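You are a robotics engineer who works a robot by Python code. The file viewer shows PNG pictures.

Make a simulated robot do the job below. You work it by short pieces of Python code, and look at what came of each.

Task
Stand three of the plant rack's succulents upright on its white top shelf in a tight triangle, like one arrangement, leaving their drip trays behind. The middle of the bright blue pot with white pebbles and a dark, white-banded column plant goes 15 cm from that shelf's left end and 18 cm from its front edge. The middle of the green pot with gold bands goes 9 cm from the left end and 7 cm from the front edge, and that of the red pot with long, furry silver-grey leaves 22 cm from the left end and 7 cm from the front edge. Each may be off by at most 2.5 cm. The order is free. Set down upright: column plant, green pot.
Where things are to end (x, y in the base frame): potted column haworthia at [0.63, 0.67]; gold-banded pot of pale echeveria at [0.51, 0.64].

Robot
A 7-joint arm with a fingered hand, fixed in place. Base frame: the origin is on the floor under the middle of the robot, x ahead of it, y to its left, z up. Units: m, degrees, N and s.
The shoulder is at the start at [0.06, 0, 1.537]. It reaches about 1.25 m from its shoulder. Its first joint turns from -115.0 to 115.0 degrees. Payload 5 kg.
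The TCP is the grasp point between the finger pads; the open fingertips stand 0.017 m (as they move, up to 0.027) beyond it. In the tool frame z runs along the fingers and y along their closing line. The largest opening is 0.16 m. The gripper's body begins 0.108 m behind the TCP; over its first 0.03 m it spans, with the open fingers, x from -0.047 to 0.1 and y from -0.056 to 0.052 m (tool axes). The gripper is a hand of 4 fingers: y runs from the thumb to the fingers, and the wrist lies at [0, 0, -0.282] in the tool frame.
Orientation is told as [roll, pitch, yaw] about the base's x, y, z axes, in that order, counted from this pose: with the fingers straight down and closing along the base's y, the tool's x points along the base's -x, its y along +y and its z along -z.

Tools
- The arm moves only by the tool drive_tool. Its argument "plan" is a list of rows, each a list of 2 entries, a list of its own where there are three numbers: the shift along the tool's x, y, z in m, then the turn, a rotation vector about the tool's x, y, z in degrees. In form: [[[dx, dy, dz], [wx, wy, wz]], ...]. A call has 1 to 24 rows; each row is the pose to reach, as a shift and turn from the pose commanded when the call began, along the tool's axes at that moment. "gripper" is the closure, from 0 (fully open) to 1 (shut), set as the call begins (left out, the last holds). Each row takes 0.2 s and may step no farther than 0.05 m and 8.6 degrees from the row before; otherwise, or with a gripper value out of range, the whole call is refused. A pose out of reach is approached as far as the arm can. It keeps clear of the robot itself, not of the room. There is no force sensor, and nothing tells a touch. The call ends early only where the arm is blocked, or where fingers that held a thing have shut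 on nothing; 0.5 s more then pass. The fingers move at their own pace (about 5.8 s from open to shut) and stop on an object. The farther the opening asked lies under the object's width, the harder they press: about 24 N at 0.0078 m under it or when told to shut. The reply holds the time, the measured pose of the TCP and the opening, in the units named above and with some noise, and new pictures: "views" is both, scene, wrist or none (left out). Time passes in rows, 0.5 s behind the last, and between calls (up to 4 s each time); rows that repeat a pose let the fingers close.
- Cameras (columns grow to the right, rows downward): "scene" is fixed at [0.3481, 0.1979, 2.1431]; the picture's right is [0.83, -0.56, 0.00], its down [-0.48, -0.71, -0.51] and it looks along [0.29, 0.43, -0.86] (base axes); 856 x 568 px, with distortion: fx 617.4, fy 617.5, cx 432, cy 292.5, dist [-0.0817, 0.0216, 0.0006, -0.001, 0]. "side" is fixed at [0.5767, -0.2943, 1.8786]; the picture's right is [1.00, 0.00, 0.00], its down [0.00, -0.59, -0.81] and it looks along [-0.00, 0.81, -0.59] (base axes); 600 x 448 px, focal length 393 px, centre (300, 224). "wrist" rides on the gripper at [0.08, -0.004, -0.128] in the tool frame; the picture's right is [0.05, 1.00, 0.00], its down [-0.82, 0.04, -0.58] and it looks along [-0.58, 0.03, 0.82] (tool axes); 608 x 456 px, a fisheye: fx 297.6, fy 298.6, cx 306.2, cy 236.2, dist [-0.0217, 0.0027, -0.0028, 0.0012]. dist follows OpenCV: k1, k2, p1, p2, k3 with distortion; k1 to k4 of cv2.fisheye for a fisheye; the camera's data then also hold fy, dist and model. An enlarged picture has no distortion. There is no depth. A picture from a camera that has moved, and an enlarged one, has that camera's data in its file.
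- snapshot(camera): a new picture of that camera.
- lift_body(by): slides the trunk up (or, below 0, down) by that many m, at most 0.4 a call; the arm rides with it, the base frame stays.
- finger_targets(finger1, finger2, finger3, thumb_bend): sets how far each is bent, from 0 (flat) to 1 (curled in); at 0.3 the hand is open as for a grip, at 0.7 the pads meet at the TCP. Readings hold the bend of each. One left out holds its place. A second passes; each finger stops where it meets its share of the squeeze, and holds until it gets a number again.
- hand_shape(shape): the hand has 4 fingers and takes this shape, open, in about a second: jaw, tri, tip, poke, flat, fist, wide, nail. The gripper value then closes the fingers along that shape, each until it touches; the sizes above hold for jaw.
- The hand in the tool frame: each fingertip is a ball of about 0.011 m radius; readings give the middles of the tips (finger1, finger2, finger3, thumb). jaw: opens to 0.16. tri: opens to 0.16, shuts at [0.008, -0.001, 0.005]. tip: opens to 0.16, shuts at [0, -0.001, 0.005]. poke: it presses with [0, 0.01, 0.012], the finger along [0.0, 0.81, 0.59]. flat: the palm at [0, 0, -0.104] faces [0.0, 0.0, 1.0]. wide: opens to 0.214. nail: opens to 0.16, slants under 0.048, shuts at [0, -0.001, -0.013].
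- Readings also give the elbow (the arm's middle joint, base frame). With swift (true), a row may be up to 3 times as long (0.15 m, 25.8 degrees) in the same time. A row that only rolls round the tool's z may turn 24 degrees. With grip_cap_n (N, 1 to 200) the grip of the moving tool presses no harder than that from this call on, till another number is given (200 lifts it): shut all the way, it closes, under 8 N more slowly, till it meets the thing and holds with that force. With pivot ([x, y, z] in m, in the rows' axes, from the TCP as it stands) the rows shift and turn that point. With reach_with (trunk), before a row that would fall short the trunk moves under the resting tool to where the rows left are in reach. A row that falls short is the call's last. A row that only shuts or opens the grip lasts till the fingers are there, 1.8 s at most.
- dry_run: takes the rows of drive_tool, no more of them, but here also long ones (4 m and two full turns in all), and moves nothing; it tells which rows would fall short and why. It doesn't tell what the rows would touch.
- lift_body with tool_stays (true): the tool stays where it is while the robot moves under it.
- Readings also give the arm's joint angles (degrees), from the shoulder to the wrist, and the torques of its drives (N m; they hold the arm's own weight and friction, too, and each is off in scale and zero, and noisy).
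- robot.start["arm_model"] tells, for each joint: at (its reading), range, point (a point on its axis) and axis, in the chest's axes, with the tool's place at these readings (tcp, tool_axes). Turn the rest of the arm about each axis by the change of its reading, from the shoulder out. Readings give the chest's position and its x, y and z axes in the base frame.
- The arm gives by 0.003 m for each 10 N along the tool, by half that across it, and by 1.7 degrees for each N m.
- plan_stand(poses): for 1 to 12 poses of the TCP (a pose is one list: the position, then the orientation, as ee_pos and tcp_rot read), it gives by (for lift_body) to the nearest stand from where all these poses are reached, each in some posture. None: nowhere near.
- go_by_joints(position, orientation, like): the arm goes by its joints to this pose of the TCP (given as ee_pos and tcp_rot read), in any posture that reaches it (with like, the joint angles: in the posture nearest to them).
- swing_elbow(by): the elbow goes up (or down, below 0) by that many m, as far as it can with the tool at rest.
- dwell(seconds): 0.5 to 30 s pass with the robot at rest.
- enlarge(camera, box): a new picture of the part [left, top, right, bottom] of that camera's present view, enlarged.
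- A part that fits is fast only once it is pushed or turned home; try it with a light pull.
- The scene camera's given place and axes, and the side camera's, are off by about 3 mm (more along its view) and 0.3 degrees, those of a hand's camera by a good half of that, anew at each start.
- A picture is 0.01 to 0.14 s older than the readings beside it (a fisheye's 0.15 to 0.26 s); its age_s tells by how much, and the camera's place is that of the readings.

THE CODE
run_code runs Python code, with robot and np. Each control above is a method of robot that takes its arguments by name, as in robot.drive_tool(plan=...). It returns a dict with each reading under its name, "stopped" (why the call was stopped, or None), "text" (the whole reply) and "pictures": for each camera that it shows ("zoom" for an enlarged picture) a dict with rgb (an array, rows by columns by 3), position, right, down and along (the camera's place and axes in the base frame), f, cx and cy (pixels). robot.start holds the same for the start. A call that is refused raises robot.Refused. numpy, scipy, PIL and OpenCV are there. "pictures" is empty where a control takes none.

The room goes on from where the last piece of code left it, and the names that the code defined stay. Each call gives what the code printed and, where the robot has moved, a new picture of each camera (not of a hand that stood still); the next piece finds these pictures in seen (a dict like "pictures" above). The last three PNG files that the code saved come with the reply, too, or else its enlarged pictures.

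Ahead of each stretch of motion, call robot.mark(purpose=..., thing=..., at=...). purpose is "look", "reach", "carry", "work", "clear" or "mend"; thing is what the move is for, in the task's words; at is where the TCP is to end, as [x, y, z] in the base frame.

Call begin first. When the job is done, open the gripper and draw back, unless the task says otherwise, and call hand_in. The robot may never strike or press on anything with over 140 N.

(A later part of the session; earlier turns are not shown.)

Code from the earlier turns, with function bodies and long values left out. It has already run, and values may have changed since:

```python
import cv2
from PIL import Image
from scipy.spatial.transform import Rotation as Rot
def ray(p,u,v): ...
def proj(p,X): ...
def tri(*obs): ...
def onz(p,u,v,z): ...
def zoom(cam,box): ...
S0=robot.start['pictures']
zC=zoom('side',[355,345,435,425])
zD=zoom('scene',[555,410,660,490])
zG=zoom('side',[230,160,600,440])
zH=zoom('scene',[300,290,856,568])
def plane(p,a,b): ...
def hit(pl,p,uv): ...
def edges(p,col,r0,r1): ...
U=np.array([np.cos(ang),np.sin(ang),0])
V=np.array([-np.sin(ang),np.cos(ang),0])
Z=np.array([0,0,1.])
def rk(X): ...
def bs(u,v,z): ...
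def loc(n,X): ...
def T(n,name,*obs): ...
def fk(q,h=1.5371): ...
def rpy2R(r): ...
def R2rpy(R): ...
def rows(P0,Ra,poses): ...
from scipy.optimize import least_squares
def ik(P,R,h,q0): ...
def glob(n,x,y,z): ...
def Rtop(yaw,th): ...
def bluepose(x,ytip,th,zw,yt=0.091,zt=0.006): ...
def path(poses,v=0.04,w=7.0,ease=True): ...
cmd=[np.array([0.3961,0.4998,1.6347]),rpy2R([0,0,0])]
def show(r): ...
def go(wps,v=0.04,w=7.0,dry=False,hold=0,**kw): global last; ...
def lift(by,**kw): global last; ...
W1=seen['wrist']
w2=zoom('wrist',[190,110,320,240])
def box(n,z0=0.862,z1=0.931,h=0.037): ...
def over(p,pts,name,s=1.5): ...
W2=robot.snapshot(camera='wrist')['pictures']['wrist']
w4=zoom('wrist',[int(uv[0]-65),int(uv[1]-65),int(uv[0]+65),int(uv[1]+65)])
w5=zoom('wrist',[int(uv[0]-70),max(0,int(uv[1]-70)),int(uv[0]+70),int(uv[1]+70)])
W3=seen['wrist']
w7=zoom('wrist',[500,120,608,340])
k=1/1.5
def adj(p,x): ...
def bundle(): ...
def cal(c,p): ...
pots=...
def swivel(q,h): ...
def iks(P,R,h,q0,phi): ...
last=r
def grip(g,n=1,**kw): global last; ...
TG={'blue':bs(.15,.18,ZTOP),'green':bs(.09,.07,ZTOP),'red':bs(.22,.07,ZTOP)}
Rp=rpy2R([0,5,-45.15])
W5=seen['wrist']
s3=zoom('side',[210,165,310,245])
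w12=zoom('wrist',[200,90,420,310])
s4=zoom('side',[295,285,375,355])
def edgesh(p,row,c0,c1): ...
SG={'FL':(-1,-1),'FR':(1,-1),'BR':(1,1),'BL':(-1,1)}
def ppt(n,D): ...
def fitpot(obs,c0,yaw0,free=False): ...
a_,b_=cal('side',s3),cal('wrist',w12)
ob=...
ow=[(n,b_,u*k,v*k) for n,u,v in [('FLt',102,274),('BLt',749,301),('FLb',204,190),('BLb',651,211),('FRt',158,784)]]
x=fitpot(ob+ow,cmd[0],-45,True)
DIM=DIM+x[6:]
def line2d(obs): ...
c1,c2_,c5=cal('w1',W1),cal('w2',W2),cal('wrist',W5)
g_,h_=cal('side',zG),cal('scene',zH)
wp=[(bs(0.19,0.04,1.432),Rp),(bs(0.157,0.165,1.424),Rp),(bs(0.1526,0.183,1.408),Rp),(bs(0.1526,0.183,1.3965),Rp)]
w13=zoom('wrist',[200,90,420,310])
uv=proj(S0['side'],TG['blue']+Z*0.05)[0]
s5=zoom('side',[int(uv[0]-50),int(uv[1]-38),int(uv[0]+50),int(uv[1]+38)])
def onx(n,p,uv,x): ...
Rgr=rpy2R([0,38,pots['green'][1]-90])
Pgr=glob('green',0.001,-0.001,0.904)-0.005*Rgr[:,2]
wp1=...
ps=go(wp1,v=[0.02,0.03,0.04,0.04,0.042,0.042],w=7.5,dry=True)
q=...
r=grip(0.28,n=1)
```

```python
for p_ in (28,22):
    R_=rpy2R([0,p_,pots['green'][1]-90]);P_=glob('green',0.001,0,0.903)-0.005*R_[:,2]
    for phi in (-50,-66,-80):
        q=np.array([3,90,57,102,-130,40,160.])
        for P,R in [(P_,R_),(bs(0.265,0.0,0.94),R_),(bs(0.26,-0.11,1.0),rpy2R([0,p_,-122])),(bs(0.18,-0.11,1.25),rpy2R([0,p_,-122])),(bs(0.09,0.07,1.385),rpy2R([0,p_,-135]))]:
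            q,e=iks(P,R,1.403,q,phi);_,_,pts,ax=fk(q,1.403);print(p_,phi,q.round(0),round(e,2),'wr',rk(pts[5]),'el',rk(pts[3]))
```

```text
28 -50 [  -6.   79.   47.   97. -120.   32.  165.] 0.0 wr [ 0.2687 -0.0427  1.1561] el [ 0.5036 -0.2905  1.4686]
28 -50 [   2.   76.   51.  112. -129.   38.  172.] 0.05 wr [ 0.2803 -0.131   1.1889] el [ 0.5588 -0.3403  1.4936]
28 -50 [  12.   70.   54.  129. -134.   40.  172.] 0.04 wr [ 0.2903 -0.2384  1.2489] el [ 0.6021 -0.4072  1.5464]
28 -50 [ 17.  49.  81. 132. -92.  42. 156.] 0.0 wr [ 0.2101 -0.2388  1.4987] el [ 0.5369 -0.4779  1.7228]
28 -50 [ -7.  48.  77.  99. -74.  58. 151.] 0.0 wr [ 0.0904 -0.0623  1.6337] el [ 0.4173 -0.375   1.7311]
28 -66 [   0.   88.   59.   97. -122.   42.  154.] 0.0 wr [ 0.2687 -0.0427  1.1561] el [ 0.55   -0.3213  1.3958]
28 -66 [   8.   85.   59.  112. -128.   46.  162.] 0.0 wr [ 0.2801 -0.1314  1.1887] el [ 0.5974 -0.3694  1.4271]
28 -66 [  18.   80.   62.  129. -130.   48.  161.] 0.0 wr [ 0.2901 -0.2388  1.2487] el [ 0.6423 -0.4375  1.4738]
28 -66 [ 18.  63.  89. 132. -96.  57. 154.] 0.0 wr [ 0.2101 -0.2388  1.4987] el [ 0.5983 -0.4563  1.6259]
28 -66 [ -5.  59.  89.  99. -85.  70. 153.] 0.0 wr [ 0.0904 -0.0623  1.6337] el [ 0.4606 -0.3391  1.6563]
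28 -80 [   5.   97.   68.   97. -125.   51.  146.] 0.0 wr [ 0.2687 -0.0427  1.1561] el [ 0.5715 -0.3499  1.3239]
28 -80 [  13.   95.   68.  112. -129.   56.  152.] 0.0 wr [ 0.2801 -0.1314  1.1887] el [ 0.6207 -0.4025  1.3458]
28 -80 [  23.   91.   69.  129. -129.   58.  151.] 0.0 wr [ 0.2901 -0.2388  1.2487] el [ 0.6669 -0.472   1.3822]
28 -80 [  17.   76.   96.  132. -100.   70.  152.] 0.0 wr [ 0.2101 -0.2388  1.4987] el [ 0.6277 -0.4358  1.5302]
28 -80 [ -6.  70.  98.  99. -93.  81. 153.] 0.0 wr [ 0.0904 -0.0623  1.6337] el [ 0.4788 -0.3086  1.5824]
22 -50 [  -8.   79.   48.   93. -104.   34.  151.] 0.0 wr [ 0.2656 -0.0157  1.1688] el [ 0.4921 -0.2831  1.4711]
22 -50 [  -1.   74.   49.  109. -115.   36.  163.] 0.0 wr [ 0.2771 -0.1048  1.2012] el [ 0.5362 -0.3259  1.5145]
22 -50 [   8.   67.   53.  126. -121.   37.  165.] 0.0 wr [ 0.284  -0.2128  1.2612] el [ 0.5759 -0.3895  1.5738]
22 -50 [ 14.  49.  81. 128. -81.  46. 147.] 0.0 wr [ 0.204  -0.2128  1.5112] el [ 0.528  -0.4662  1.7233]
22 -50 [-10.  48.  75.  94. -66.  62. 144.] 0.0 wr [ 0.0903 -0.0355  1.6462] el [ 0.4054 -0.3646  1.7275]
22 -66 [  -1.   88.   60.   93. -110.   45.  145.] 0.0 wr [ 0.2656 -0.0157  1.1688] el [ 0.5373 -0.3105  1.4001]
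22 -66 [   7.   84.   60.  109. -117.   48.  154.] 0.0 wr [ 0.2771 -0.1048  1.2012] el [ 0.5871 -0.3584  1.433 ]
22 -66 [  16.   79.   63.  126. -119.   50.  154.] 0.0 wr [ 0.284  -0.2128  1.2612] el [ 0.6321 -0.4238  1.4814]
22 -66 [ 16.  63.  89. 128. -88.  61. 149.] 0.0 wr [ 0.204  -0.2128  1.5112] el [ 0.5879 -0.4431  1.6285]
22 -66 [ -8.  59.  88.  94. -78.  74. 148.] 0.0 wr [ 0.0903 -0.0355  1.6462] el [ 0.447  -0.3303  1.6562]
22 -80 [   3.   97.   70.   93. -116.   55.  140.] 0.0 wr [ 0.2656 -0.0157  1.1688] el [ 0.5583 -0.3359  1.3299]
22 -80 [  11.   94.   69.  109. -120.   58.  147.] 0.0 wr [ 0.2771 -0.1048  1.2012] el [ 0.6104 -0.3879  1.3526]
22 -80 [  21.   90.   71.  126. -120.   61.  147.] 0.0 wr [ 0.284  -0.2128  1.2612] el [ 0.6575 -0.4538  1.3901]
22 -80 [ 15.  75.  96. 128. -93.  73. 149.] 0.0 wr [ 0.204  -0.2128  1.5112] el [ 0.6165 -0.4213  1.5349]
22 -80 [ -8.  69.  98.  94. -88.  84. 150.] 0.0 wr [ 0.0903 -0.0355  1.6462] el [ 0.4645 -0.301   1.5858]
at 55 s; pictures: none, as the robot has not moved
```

```python
Rgr=rpy2R([0,27,pots['green'][1]-90]);Pgr=glob('green',0.001,0.0,0.903)-0.005*Rgr[:,2]
wp1=[(bs(0.156,0.181,1.45),rpy2R([3,5,-45.15])),(bs(0.162,0.165,1.515),rpy2R([11,7,-48])),(bs(0.175,0.09,1.53),rpy2R([9,14,-66]))]
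robot.mark(purpose='clear',thing='bright blue pot with the column plant',at=wp1[-1][0].round(3).tolist())
r=go(wp1,v=[0.022,0.03,0.04],w=7.5)
assert r['stopped'] is None and np.linalg.norm(np.array(r['ee_pos'])-cmd[0])<0.005
robot.mark(purpose='reach',thing='green pot with gold bands',at=Pgr.round(3).tolist())
Ppre=glob('green',0.001,-0.07,0.985)
wp2=[(bs(0.21,-0.04,1.48),rpy2R([3,20,-92])),(bs(0.245,-0.105,1.37),rpy2R([0,24,-112])),(bs(0.27,-0.11,1.20),rpy2R([0,26,-123])),(bs(0.272,-0.06,1.07),rpy2R([0,27,-127])),(Ppre,Rgr)]
ps=go(wp2,v=[0.042,0.042,0.044,0.04,0.032],w=7.5,dry=True)
HP=np.array([[x,y,z] for x in(-.045,.045) for y,z in [(.08,.018),(.1,-.05),(.06,-.11),(-.06,-.11)]]+[[0,-.085,.018],[0,-.105,-.05],[.105,.02,-.11],[.105,-.02,-.11],[.105,0,-.15],[-.068,0,-.11]])
def shelfclr(P,R):
    X=rk(P+HP@R.T);dv=np.maximum(0,-X[:,1]);dz=np.maximum(0,np.maximum(X[:,2]-1.34,1.315-X[:,2]));return np.hypot(dv,dz).min()
cl=[round(shelfclr(*p),3) for p in ps];print(np.array(cl))
assert min(cl)>0.03
r=go(wp2,v=[0.042,0.042,0.044,0.04,0.032],w=7.5);print(r['text']);print(swivel(r['joint angles'],r['chest position'][2]))
W6=robot.snapshot(camera='wrist')['pictures']['wrist']
uv=proj(W6,glob('green',0,0,0.93))[0]
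w14=zoom('wrist',[int(uv[0]-110),int(uv[1]-110),int(uv[0]+110),int(uv[1]+110)]);over(cal('wrist',w14),box('green',0.869,0.931),'a.png')
```

```text
9 rows; max step 0.03213329481615832 8.095866842601618
{'stopped': None, 'time_s': 57.6, 'ee_pos': [0.5864, 0.5888, 1.531], 'tcp_rot': [9.2, 13.9, -65.9], 'gripper_width': 0.1139, 'bend': [0.41, 0.42, 0.41, 0.43], 'fingertips': [[0.0299, 0.0677, 0.0075], [-0.0003, 0.0678, 0.0074], [-0.0293, 0.0672, 0.0072], [0.0002, -0.0699, 0.0049]], 'joint angles': [-4.2, 52.2, 87.4, 72.8, -52.5, 81.8, 56.1], 'joint torques': [-0.96, -28.1, 18.86, -10.9, 0.07, -0.97, -0.01], 'elbow': [0.4506, 0.0748, 1.7075], 'chest position': [0.0002, -0.0003, 1.4023]}
cmd [0.587  0.5882 1.53  ] [  9.  14. -66.] err [-0.0006  0.0006  0.001 ]
19 rows; max step 0.04506704308877385 7.6768576299463485
every row is in reach
fingertips at the last pose, as now bent (base frame): [[0.671, 0.46, 0.992], [0.653, 0.44, 0.979], [0.637, 0.419, 0.965], [0.546, 0.525, 0.98]]
[0.158 0.154 0.134 0.112 0.095 0.079 0.048 0.036 0.046 0.069 0.062 0.056
 0.059 0.063 0.077 0.098 0.121 0.14  0.149]
19 rows; max step 0.04506704308877385 7.6768576299463485
{'stopped': None, 'time_s': 62.8, 'ee_pos': [0.5997, 0.4801, 0.9849], 'tcp_rot': [-0.1, 26.8, -128.8], 'gripper_width': 0.1139, 'bend': [0.41, 0.42, 0.41, 0.43], 'fingertips': [[0.0299, 0.0677, 0.0075], [-0.0003, 0.0678, 0.0074], [-0.0293, 0.0672, 0.0072], [0.0003, -0.0701, 0.0038]], 'joint angles': [4.7, 76.9, 58.1, 110.4, -118.6, 42.1, 160.6], 'joint torques': [-1.52, -29.16, 20.63, -2.43, -0.39, -0.39, -0.06], 'elbow': [0.5537, -0.0033, 1.4928], 'chest position': [0.0005, -0.0006, 1.4019]}
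cmd [0.5993 0.4787 0.985 ] [   0.    27.  -128.6] err [ 0.0004  0.0014 -0.0001]
time_s: 62.8
ee_pos: [0.5997, 0.4801, 0.9849]
tcp_rot: [-0.1, 26.8, -128.8]
gripper_width: 0.1139
shape: jaw
bend: [0.41, 0.42, 0.41, 0.43]
fingertips: [[0.0299, 0.0677, 0.0075], [-0.0003, 0.0678, 0.0074], [-0.0293, 0.0672, 0.0072], [0.0003, -0.0701, 0.0038]]
joint angles: [4.7, 76.9, 58.1, 110.4, -118.6, 42.1, 160.6]
joint torques: [-1.52, -29.16, 20.63, -2.43, -0.39, -0.39, -0.06]
elbow: [0.5537, -0.0033, 1.4928]
joints allow a turn about the tool's z of: [30.0, -360.0]
trunk travel left (down, up): [-0.758, 0.232]
chest position: [0.0005, -0.0006, 1.4019]
chest axes: [[1.0, 0.0, -0.0002], [0.0, 1.0, -0.0002], [0.0002, 0.0002, 1.0]]
-59.149967216187235
at 63 s; pictures: scene, wrist, side, a.png
```

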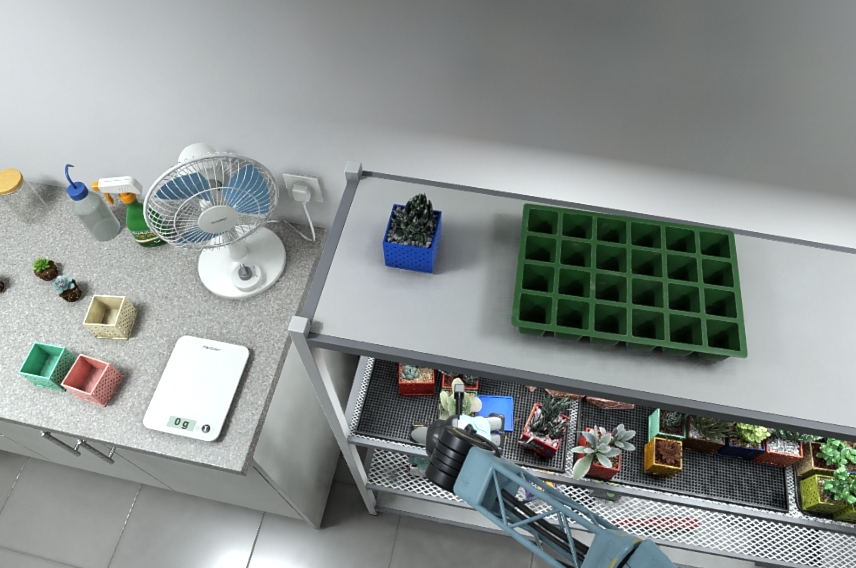

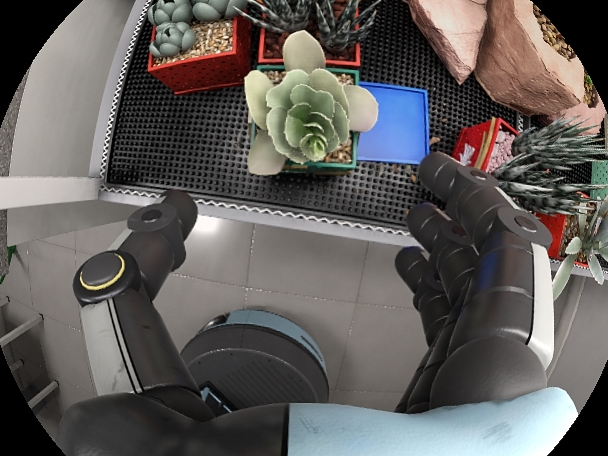

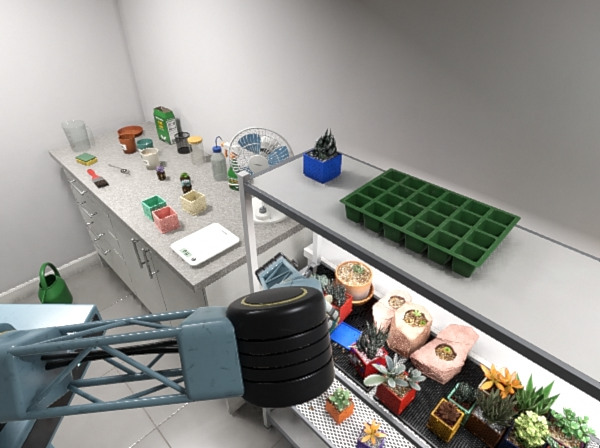

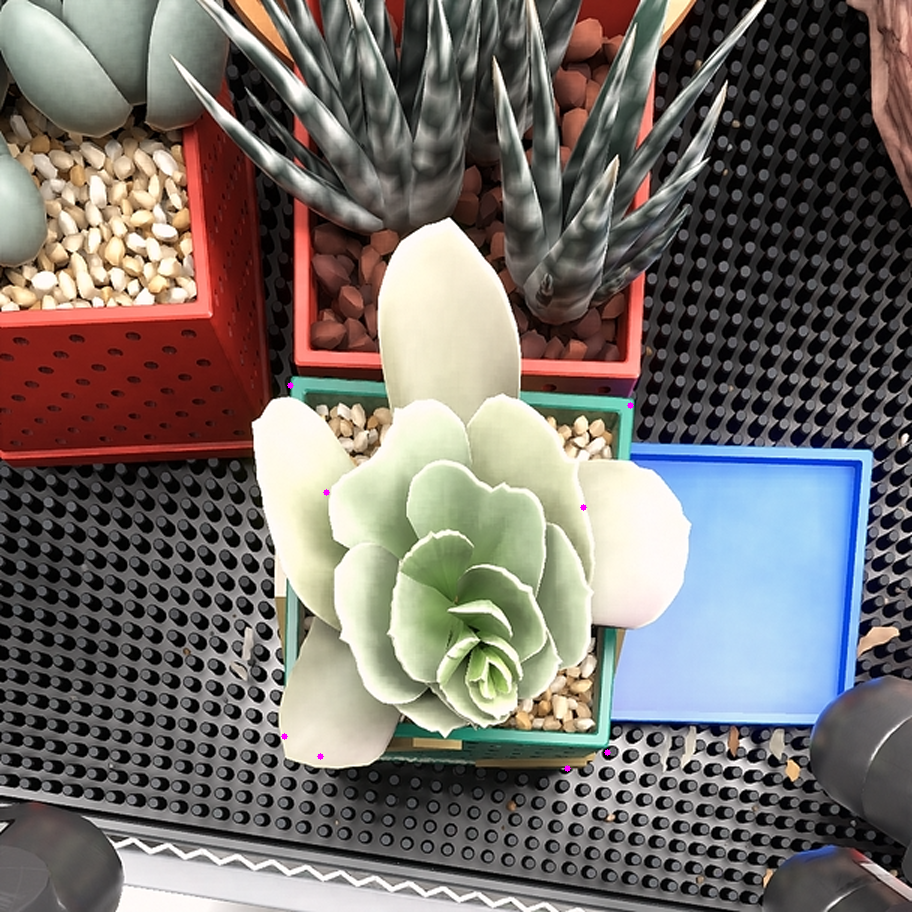

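```python
Pgr=glob('green',0.0015,0.001,0.9035)-0.005*Rgr[:,2]
r=go([(glob('green',0.0015,-0.025,0.937),Rgr),(Pgr,Rgr)],v=[0.022,0.014],gripper=0.34)
w15=zoom('wrist',[130,50,480,400])
assert r['stopped'] is None and np.linalg.norm(np.array(r['ee_pos'])-cmd[0])<0.004
r=grip(1.0,n=2,grip_cap_n=15)
w16=zoom('wrist',[130,50,480,400]);over(cal('wrist',w16),np.r_[box('green',0.869,0.931),np.array(r['ee_pos'])+np.array(r['fingertips'])@rpy2R(r['tcp_rot']).T],'b.png')
over(cal('wrist',w15),box('green',0.869,0.931),'a.png')
```

```text
7 rows; max step 0.022486588402000452 9.778339845639222e-15
{'stopped': None, 'time_s': 69.3, 'ee_pos': [0.642, 0.5335, 0.9067], 'tcp_rot': [-0.1, 26.8, -128.5], 'gripper_width': 0.1045, 'bend': [0.44, 0.44, 0.44, 0.44], 'fingertips': [[0.0303, 0.0635, 0.0073], [0.0007, 0.0633, 0.0067], [-0.0297, 0.0632, 0.0066], [0.001, -0.0648, 0.0045]], 'joint angles': [-2.3, 84.5, 54.8, 96.0, -117.7, 38.6, 155.6], 'joint torques': [-0.79, -32.02, 21.04, -2.35, -0.38, -0.39, -0.02], 'elbow': [0.5605, 0.0527, 1.4259], 'chest position': [0.0005, -0.0008, 1.402]}
cmd [0.6426 0.5321 0.908 ] [   0.    27.  -128.6] err [-0.0006  0.0014 -0.0013]
{'stopped': None, 'time_s': 72.4, 'ee_pos': [0.6423, 0.5335, 0.9066], 'tcp_rot': [0.0, 26.9, -128.6], 'gripper_width': 0.0701, 'bend': [0.53, 0.53, 0.53, 0.51], 'fingertips': [[0.0305, 0.0437, 0.0069], [0.0001, 0.0434, 0.0056], [-0.0299, 0.0447, 0.0063], [0.0001, -0.0496, 0.0039]], 'joint angles': [-2.3, 84.6, 54.8, 96.1, -118.1, 38.7, 155.9], 'joint torques': [-1.96, -31.91, 22.37, -1.78, -0.36, -1.01, 0.03], 'elbow': [0.5573, 0.0525, 1.4232], 'chest position': [0.0006, -0.0006, 1.4019]}
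cmd [0.6426 0.5321 0.908 ] [   0.    27.  -128.6] err [-0.0003  0.0014 -0.0014]
at 73 s; pictures: scene, wrist, side, b.png, a.png
```

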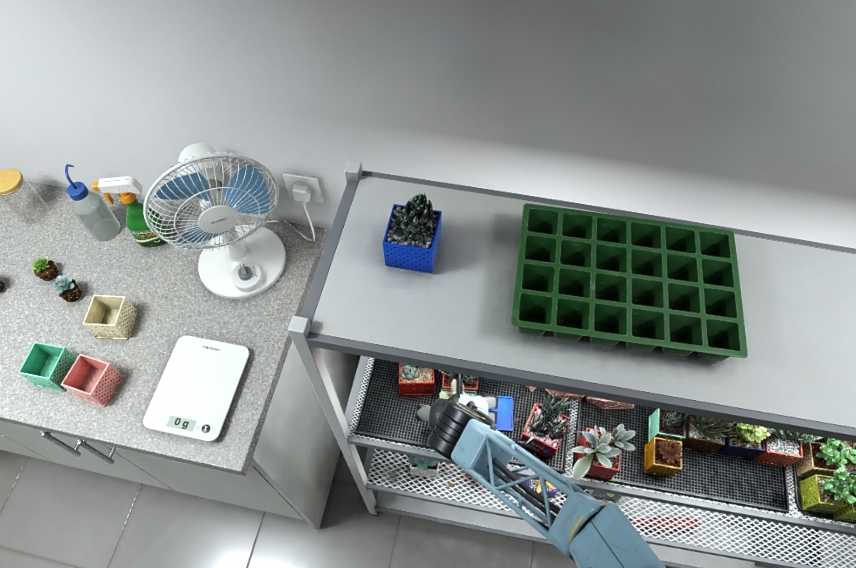

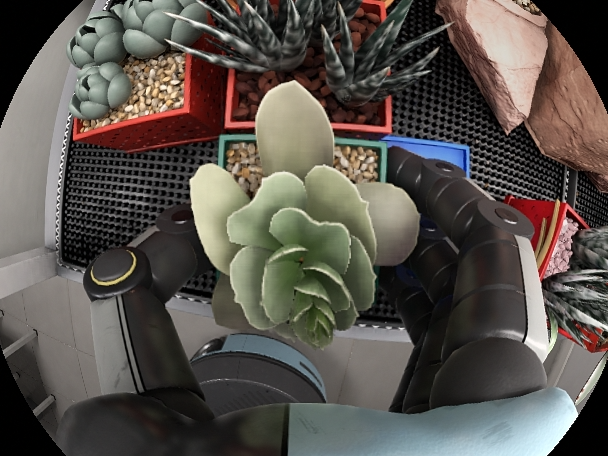

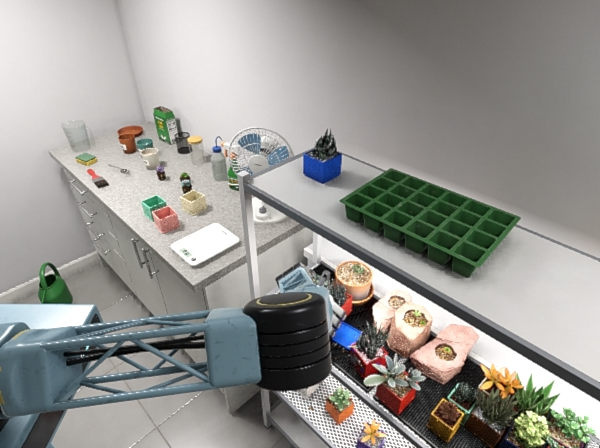

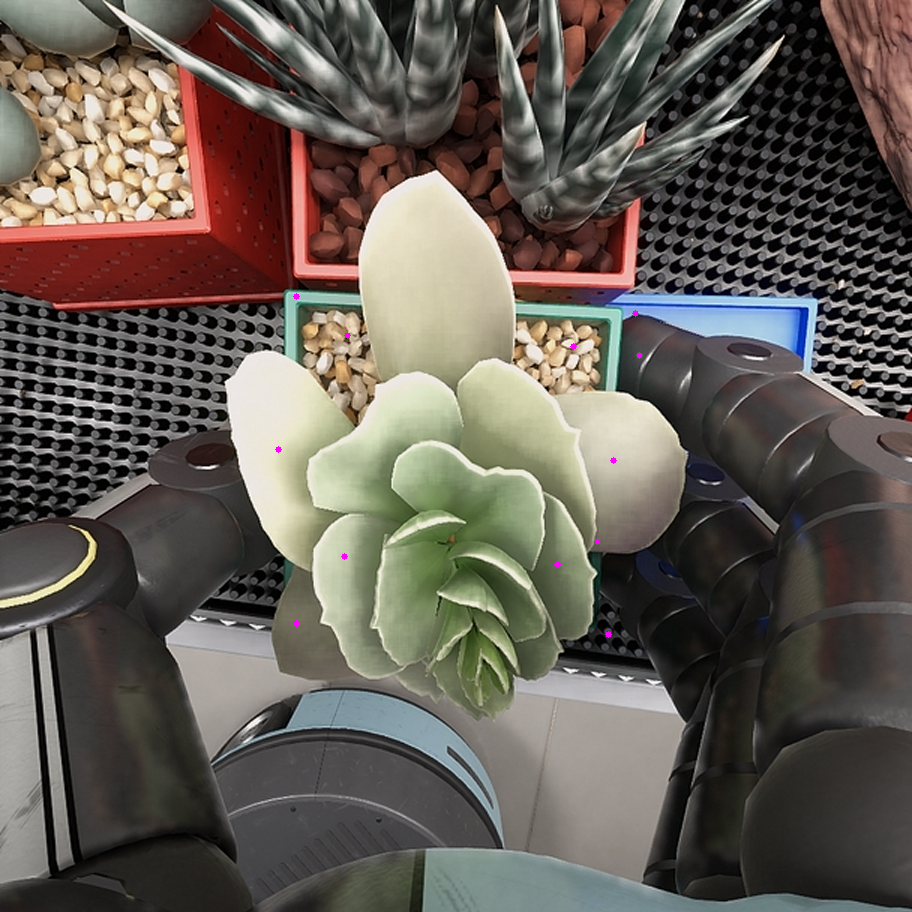

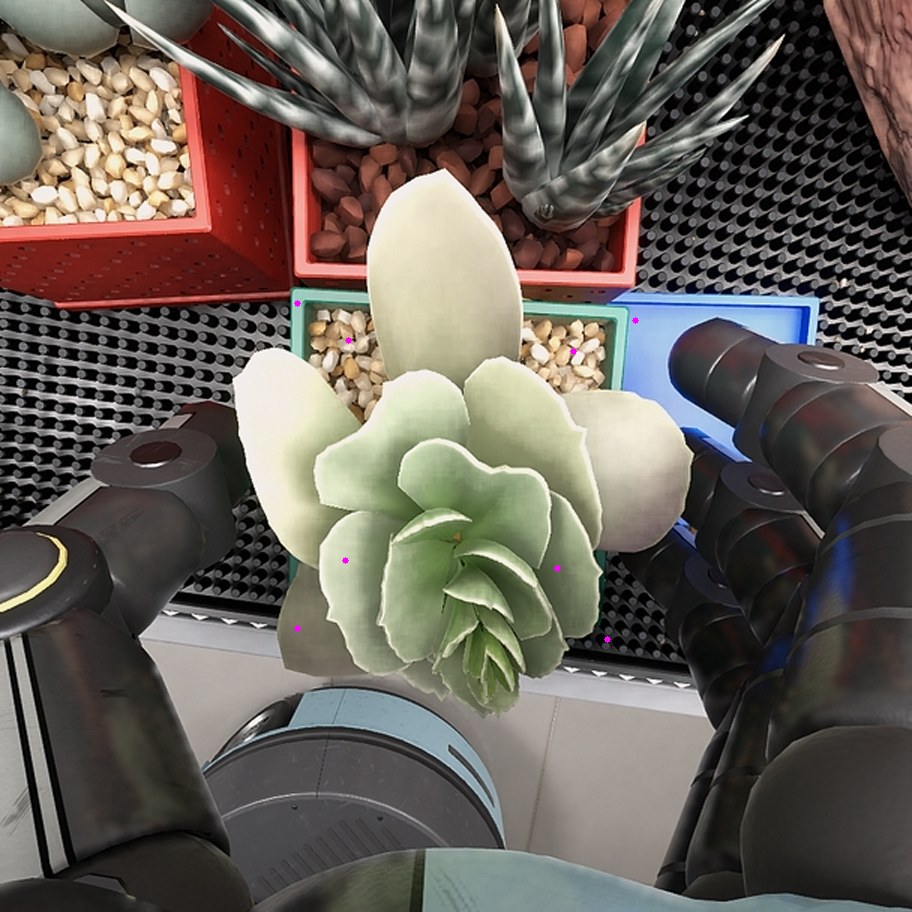

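```python
robot.mark(purpose='carry',thing='green pot with gold bands',at=(TG['green']+Z*0.043).round(3).tolist())
wp=[(Pgr+Z*0.011,Rgr),(glob('green',0.0015,-0.012,0.930),Rgr),(glob('green',0.0,-0.07,0.955),Rgr),(bs(0.25,-0.06,1.02),rpy2R([0,27,-126])),(bs(0.22,-0.095,1.11),rpy2R([0,27,-125]))]
vv=[0.007,0.012,0.025,0.035,0.038]
go(wp,v=vv,dry=True)
r=go(wp,v=vv);print(swivel(r['joint angles'],r['chest position'][2]))
w17=zoom('wrist',[130,50,480,400])
Image.fromarray(np.hstack([w16['rgb'],w17['rgb']])).save('a.png')
def shift(a,b,box):
    x0,y0,x1,y1=box;A=cv2.cvtColor(a['rgb'],cv2.COLOR_RGB2GRAY).astype(np.float32);B=cv2.cvtColor(b['rgb'],cv2.COLOR_RGB2GRAY).astype(np.float32)
    g=lambda I:np.hypot(cv2.Sobel(I,cv2.CV_32F,1,0),cv2.Sobel(I,cv2.CV_32F,0,1))
    m=cv2.matchTemplate(g(B)[y0-25:y1+25,x0-25:x1+25],g(A)[y0:y1,x0:x1],cv2.TM_CCOEFF_NORMED);_,mx,_,l=cv2.minMaxLoc(m);return l[0]-25,l[1]-25,round(mx,2)
print(shift(w16,w17,(260,330,370,450)),shift(w16,w17,(345,205,412,258)),shift(w16,w17,(190,192,240,235)))
```

```text
13 rows; max step 0.03652945892965414 1.0436574212745842
every row is in reach
fingertips at the last pose, as now bent (base frame): [[0.54, 0.426, 1.117], [0.525, 0.404, 1.105], [0.51, 0.381, 1.09], [0.447, 0.457, 1.106]]
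13 rows; max step 0.03652945892965414 1.0436574212745842
{'stopped': None, 'time_s': 76.7, 'ee_pos': [0.4883, 0.4268, 1.1088], 'tcp_rot': [-0.3, 27.2, -125.3], 'gripper_width': 0.07, 'bend': [0.53, 0.54, 0.53, 0.51], 'fingertips': [[0.0305, 0.0437, 0.0069], [0.0001, 0.0434, 0.0056], [-0.0299, 0.0447, 0.0063], [0.0001, -0.0496, 0.0039]], 'joint angles': [15.1, 71.5, 73.2, 130.7, -114.5, 53.4, 161.9], 'joint torques': [-1.17, -24.83, 22.82, -2.95, -0.81, -0.58, 0.04], 'elbow': [0.5294, -0.0855, 1.5486], 'chest position': [0.0006, -0.0005, 1.402]}
cmd [0.4876 0.4258 1.11  ] [   0.   27. -125.] err [ 0.0007  0.001  -0.0012]
-65.70059278817614
(0, -2, 0.82) (0, -1, 0.55) (0, -1, 0.48)
at 77 s; pictures: scene, wrist, side, a.png
```

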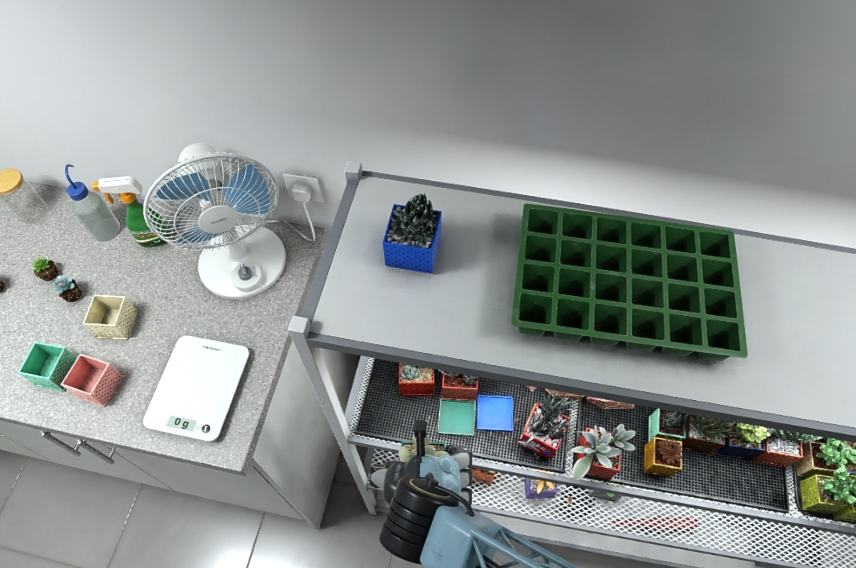

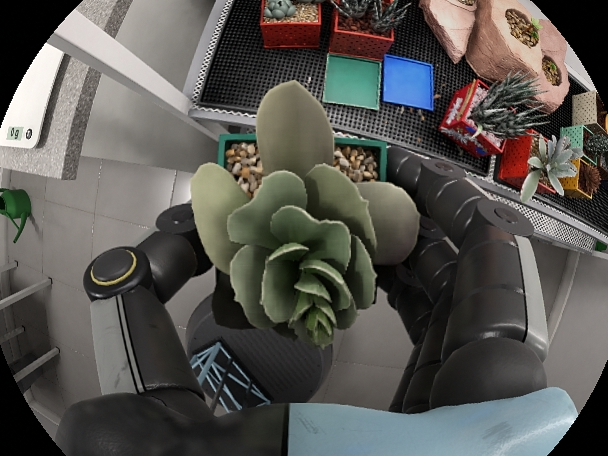

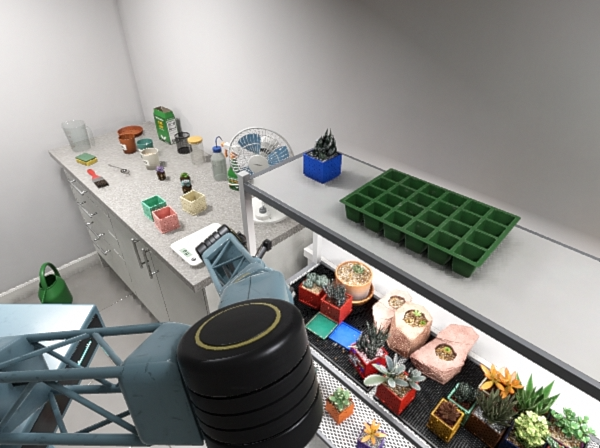

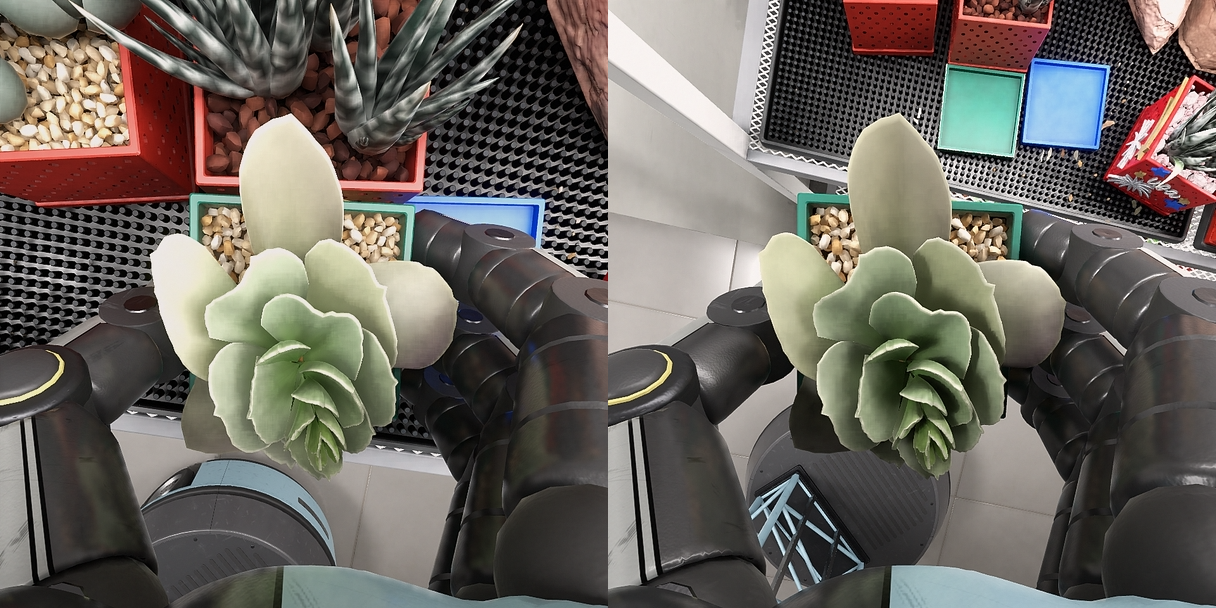

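```python
Rgp=rpy2R([0,27,-135.15]);Pgp=bs(0.0925,0.067,1.3848)
wp=[(bs(0.175,-0.105,1.27),rpy2R([0,27,-127])),(bs(0.135,-0.085,1.39),rpy2R([0,27,-131])),(bs(0.112,-0.02,1.425),rpy2R([0,27,-134])),(bs(0.095,0.052,1.413),Rgp),(Pgp+Z*0.011,Rgp),(Pgp,Rgp)]
vv=[0.04,0.036,0.03,0.025,0.013,0.005]
ps=go(wp,v=vv,dry=True)
print(np.array([rk(p[0]) for p in ps]))
r=go(wp,v=vv);print(swivel(r['joint angles'],r['chest position'][2]))
w18=zoom('wrist',[130,50,480,400])
print(shift(w17,w18,(260,330,370,450)),shift(w17,w18,(345,205,412,258)),shift(w17,w18,(190,192,240,235)))
uv=proj(S0['side'],TG['green']+Z*0.05)[0];s6=zoom('side',[int(uv[0]-55),int(uv[1]-42),int(uv[0]+55),int(uv[1]+42)])
uv=proj(S0['scene'],TG['green']+Z*0.05)[0];c6=zoom('scene',[int(uv[0]-90),int(uv[1]-60),int(uv[0]+90),int(uv[1]+60)])
```

```text
19 rows; max step 0.03989258728712604 1.2815872591392596
every row is in reach
fingertips at the last pose, as now bent (base frame): [[0.564, 0.621, 1.392], [0.545, 0.602, 1.379], [0.527, 0.583, 1.365], [0.478, 0.668, 1.381]]
[[ 0.2148 -0.098   1.1295]
 [ 0.2042 -0.1025  1.1677]
 [ 0.1935 -0.1051  1.2047]
 [ 0.1831 -0.1058  1.2407]
 [ 0.1735 -0.1047  1.2755]
 [ 0.1635 -0.1022  1.3122]
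 [ 0.1525 -0.0977  1.3481]
 [ 0.1412 -0.0905  1.378 ]
 [ 0.1303 -0.0782  1.3983]
 [ 0.1213 -0.0538  1.4151]
 [ 0.1137 -0.0259  1.4246]
 [ 0.1067 -0.0006  1.424 ]
 [ 0.1005  0.0257  1.4203]
 [ 0.096   0.0469  1.4151]
 [ 0.0937  0.0593  1.4076]
 [ 0.0925  0.0667  1.3973]
 [ 0.0925  0.067   1.391 ]
 [ 0.0925  0.067   1.3863]
 [ 0.0925  0.067   1.3848]]
19 rows; max step 0.03989258728712604 1.2815872591392596
{'stopped': None, 'time_s': 85.5, 'ee_pos': [0.5118, 0.6322, 1.3846], 'tcp_rot': [0.0, 27.1, -135.0], 'gripper_width': 0.07, 'bend': [0.53, 0.54, 0.53, 0.51], 'fingertips': [[0.0305, 0.0437, 0.0069], [0.0001, 0.0434, 0.0056], [-0.0299, 0.0447, 0.0063], [0.0001, -0.0496, 0.0039]], 'joint angles': [-5.5, 56.8, 86.6, 98.8, -81.4, 68.3, 152.3], 'joint torques': [-1.5, -27.02, 22.01, -10.4, -0.6, -0.89, 0.03], 'elbow': [0.4742, 0.082, 1.6729], 'chest position': [0.0004, -0.0003, 1.4022]}
cmd [0.5125 0.6305 1.3848] [   0.     27.   -135.15] err [-0.0007  0.0017 -0.0002]
-62.547760563530105
(0, 1, 0.71) (0, 1, 0.62) (0, 1, 0.48)
at 86 s; pictures: scene, wrist, side, 097_zoom.png, 098_zoom.png, 099_zoom.png
```

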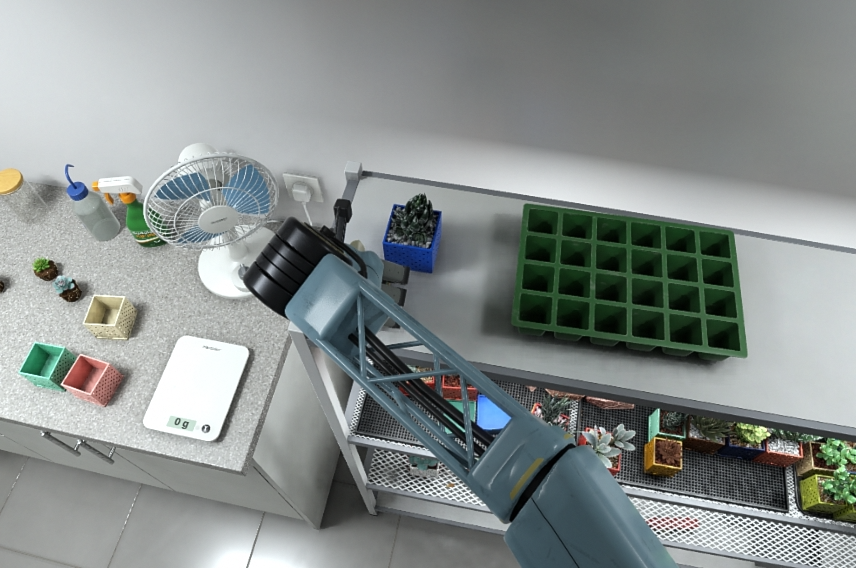

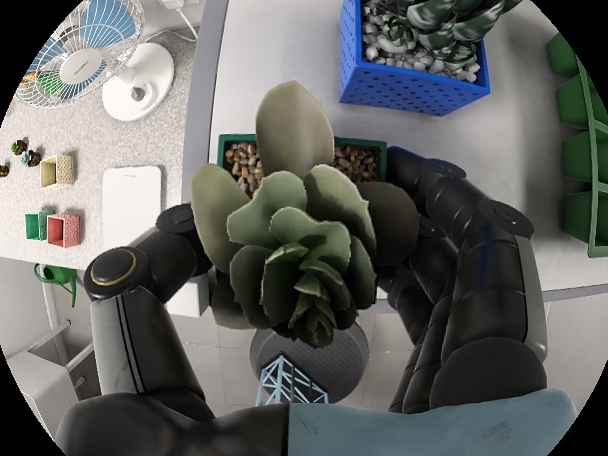

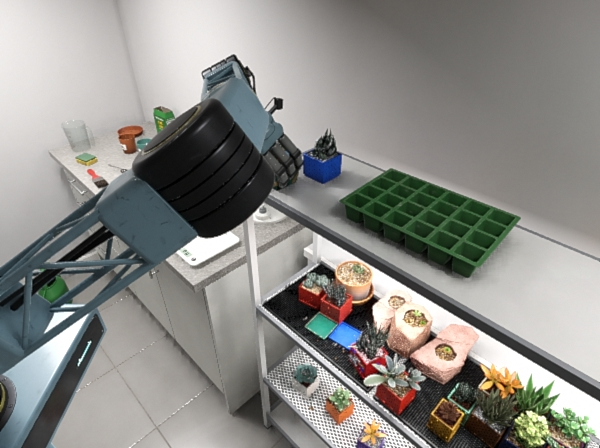

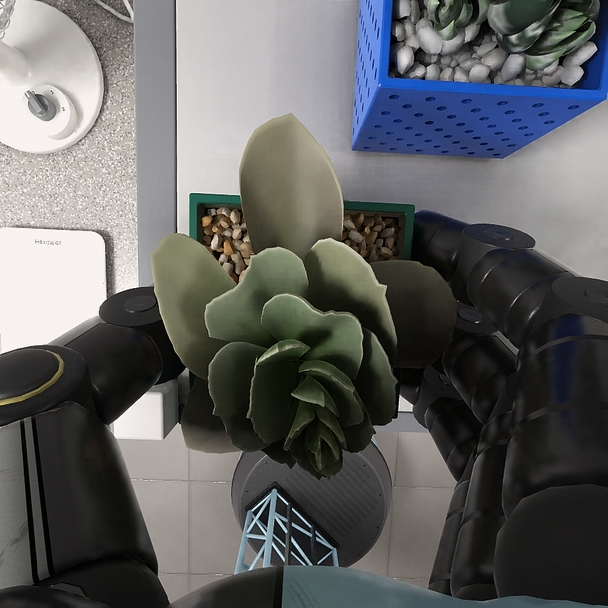

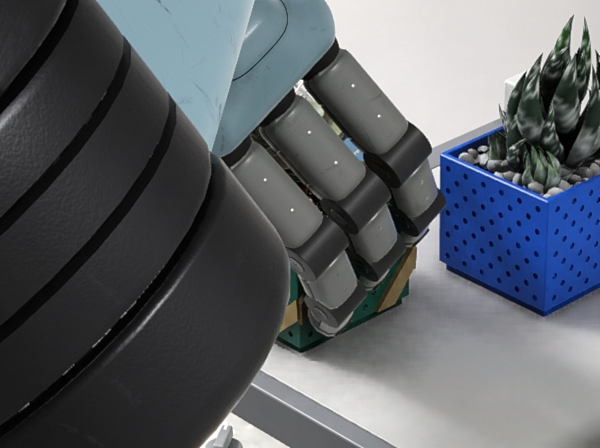

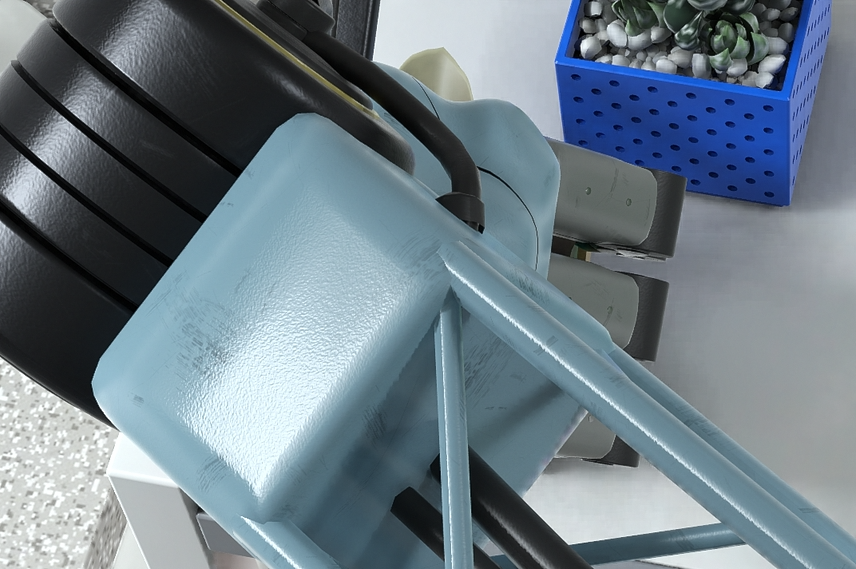

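```python
robot.mark(purpose='clear',thing='green pot with gold bands',at=bs(0.115,-0.07,1.48).round(3).tolist())
r=grip(0.25,n=1)
Pb_,Rb_=np.array([0.6366,0.6701,1.3982]),Rp
def tl(uv,x): return Rb_.T@(hit((Pb_+Rb_[:,0]*x,Rb_[:,0]),cal('side',s5),(uv[0]*k,uv[1]*k))-Pb_)
print('finger mid/dist',tl((738,122),-.043),tl((703,252),-.042),tl((645,322),-.03),'thumb',tl((357,220),-.018),tl((378,318),-.0155),tl((395,30),0))
cC,cD,cw2,cw4=cal('side',zC),cal('scene',zD),cal('w1',w2),cal('w2',w4)
LP={}
def add(n,*obs):
    X,e=tri(*obs);LP[n]=X;print(n,loc('red',X),round(max(e),4))
for n,a,b in [('big',(127,208),(190,485)),('left',(172,109),(166,283)),('bl',(245,57),(243,159)),('back',(307,45),(337,104)),('br',(353,117),(441,168)),('right',(375,222),(521,295)),('front',(292,237),(450,406)),('pupr',(472,186),(621,157)),('pupf',(441,250),(619,279)),('pupb',(396,128),(528,100)),('pupt',(426,139),(545,138)),('dsp',(247,73),(255,153)),('bigR',(205,222),(285,425)),('bigL',(180,168),(195,375))]: add(n,(cC,*a),(cD,*b))
for a in [(182,44),(182,73),(120,0),(82,32)]:
    for b in [(583,519),(625,521),(487,523),(689,484),(712,451),(563,528)]:
        X,e=tri((cD,*a),(cw2,b[0]*k,b[1]*k))
        if e[0]<0.0015 and 0.93<X[2]<1.05: print(a,b,loc('red',X));LP['d%d%d'%(a[1],b[0])]=X
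for i,X in enumerate([(0.071,-0.0258,1.0138),(0.0836,-0.0086,1.0072),(0.0933,-0.0083,1.0162),(0.1068,-0.0068,1.0146),(0.1301,-0.0042,1.0063)]): LP['dk%d'%i]=glob('blue',*X);print(loc('red',LP['dk%d'%i]))
print('stone front',[loc('red',onz(cC,*uv,z)) for uv,z in [((388,95),.862),((573,220),.862),((386,65),.895),((565,175),.895)]])
uv=proj(S0['side'],glob('red',0.05,0.02,0.94))[0];s7=zoom('side',[int(uv[0]-65),int(uv[1]-50),int(uv[0]+65),int(uv[1]+50)])
c7=zoom('scene',[530,385,710,505])
over(cal('side',s7),np.array(list(LP.values())),'a.png');over(cal('scene',c7),np.array(list(LP.values())),'b.png',1.2)
```

```text
{'stopped': None, 'time_s': 88.2, 'ee_pos': [0.5114, 0.6316, 1.385], 'tcp_rot': [-0.2, 26.9, -135.2], 'gripper_width': 0.1193, 'bend': [0.4, 0.4, 0.4, 0.41], 'fingertips': [[0.03, 0.0701, 0.0069], [-0.0006, 0.0698, 0.0067], [-0.0296, 0.0697, 0.0066], [0.0002, -0.0731, 0.0033]], 'joint angles': [-5.4, 56.8, 86.6, 98.8, -81.4, 68.2, 152.3], 'joint torques': [-1.42, -26.4, 21.36, -10.15, -0.56, -0.55, -0.04], 'elbow': [0.4742, 0.082, 1.6729], 'chest position': [0.0004, -0.0005, 1.4022]}
cmd [0.5125 0.6305 1.3848] [   0.     27.   -135.15] err [-0.0011  0.0011  0.0002]
finger mid/dist [-0.043   0.0618 -0.0581] [-0.042   0.0561 -0.0158] [-0.03    0.0483  0.0115] thumb [-0.018  -0.0765 -0.0614] [-0.0155 -0.0608 -0.0232] [ 0.     -0.0476 -0.1033]
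big [-0.0522 -0.0788  0.9524] 0.0007
left [-0.0672 -0.028   0.9625] 0.0003
bl [-0.0536  0.0048  0.9855] 0.0001
back [-0.0324  0.0207  1.0015] 0.0002
br [0.0004 0.0142 0.9873] 0.0002
right [ 0.0314 -0.0073  0.9622] 0.001
front [ 0.0126 -0.0457  0.9701] 0.001
pupr [0.0535 0.035  0.9717] 0.0002
pupf [0.0588 0.0046 0.9596] 0.0011
pupb [0.0191 0.0332 0.9856] 0.0073
pupt [0.0289 0.0307 0.9849] 0.0004
dsp [-0.0502  0.0084  0.9752] 0.0028
bigR [-0.0263 -0.0532  0.9437] 0.001
bigL [-0.0518 -0.0435  0.9458] 0.0033
(182, 44) (583, 519) [-0.0775  0.026   1.0067]
(182, 73) (563, 528) [-0.0773  0.016   1.0112]
[-0.149   0.0391  1.0138]
[-0.1395  0.0581  1.0072]
[-0.13    0.06    1.0162]
[-0.1169  0.0638  1.0146]
[-0.0944  0.0702  1.0063]
stone front [array([-0.0316,  0.1242,  0.862 ]), array([0.0732, 0.132 , 0.862 ]), array([-0.0331,  0.1153,  0.895 ]), array([0.0637, 0.1273, 0.895 ])]
at 89 s; pictures: scene, wrist, side, a.png, b.png
```

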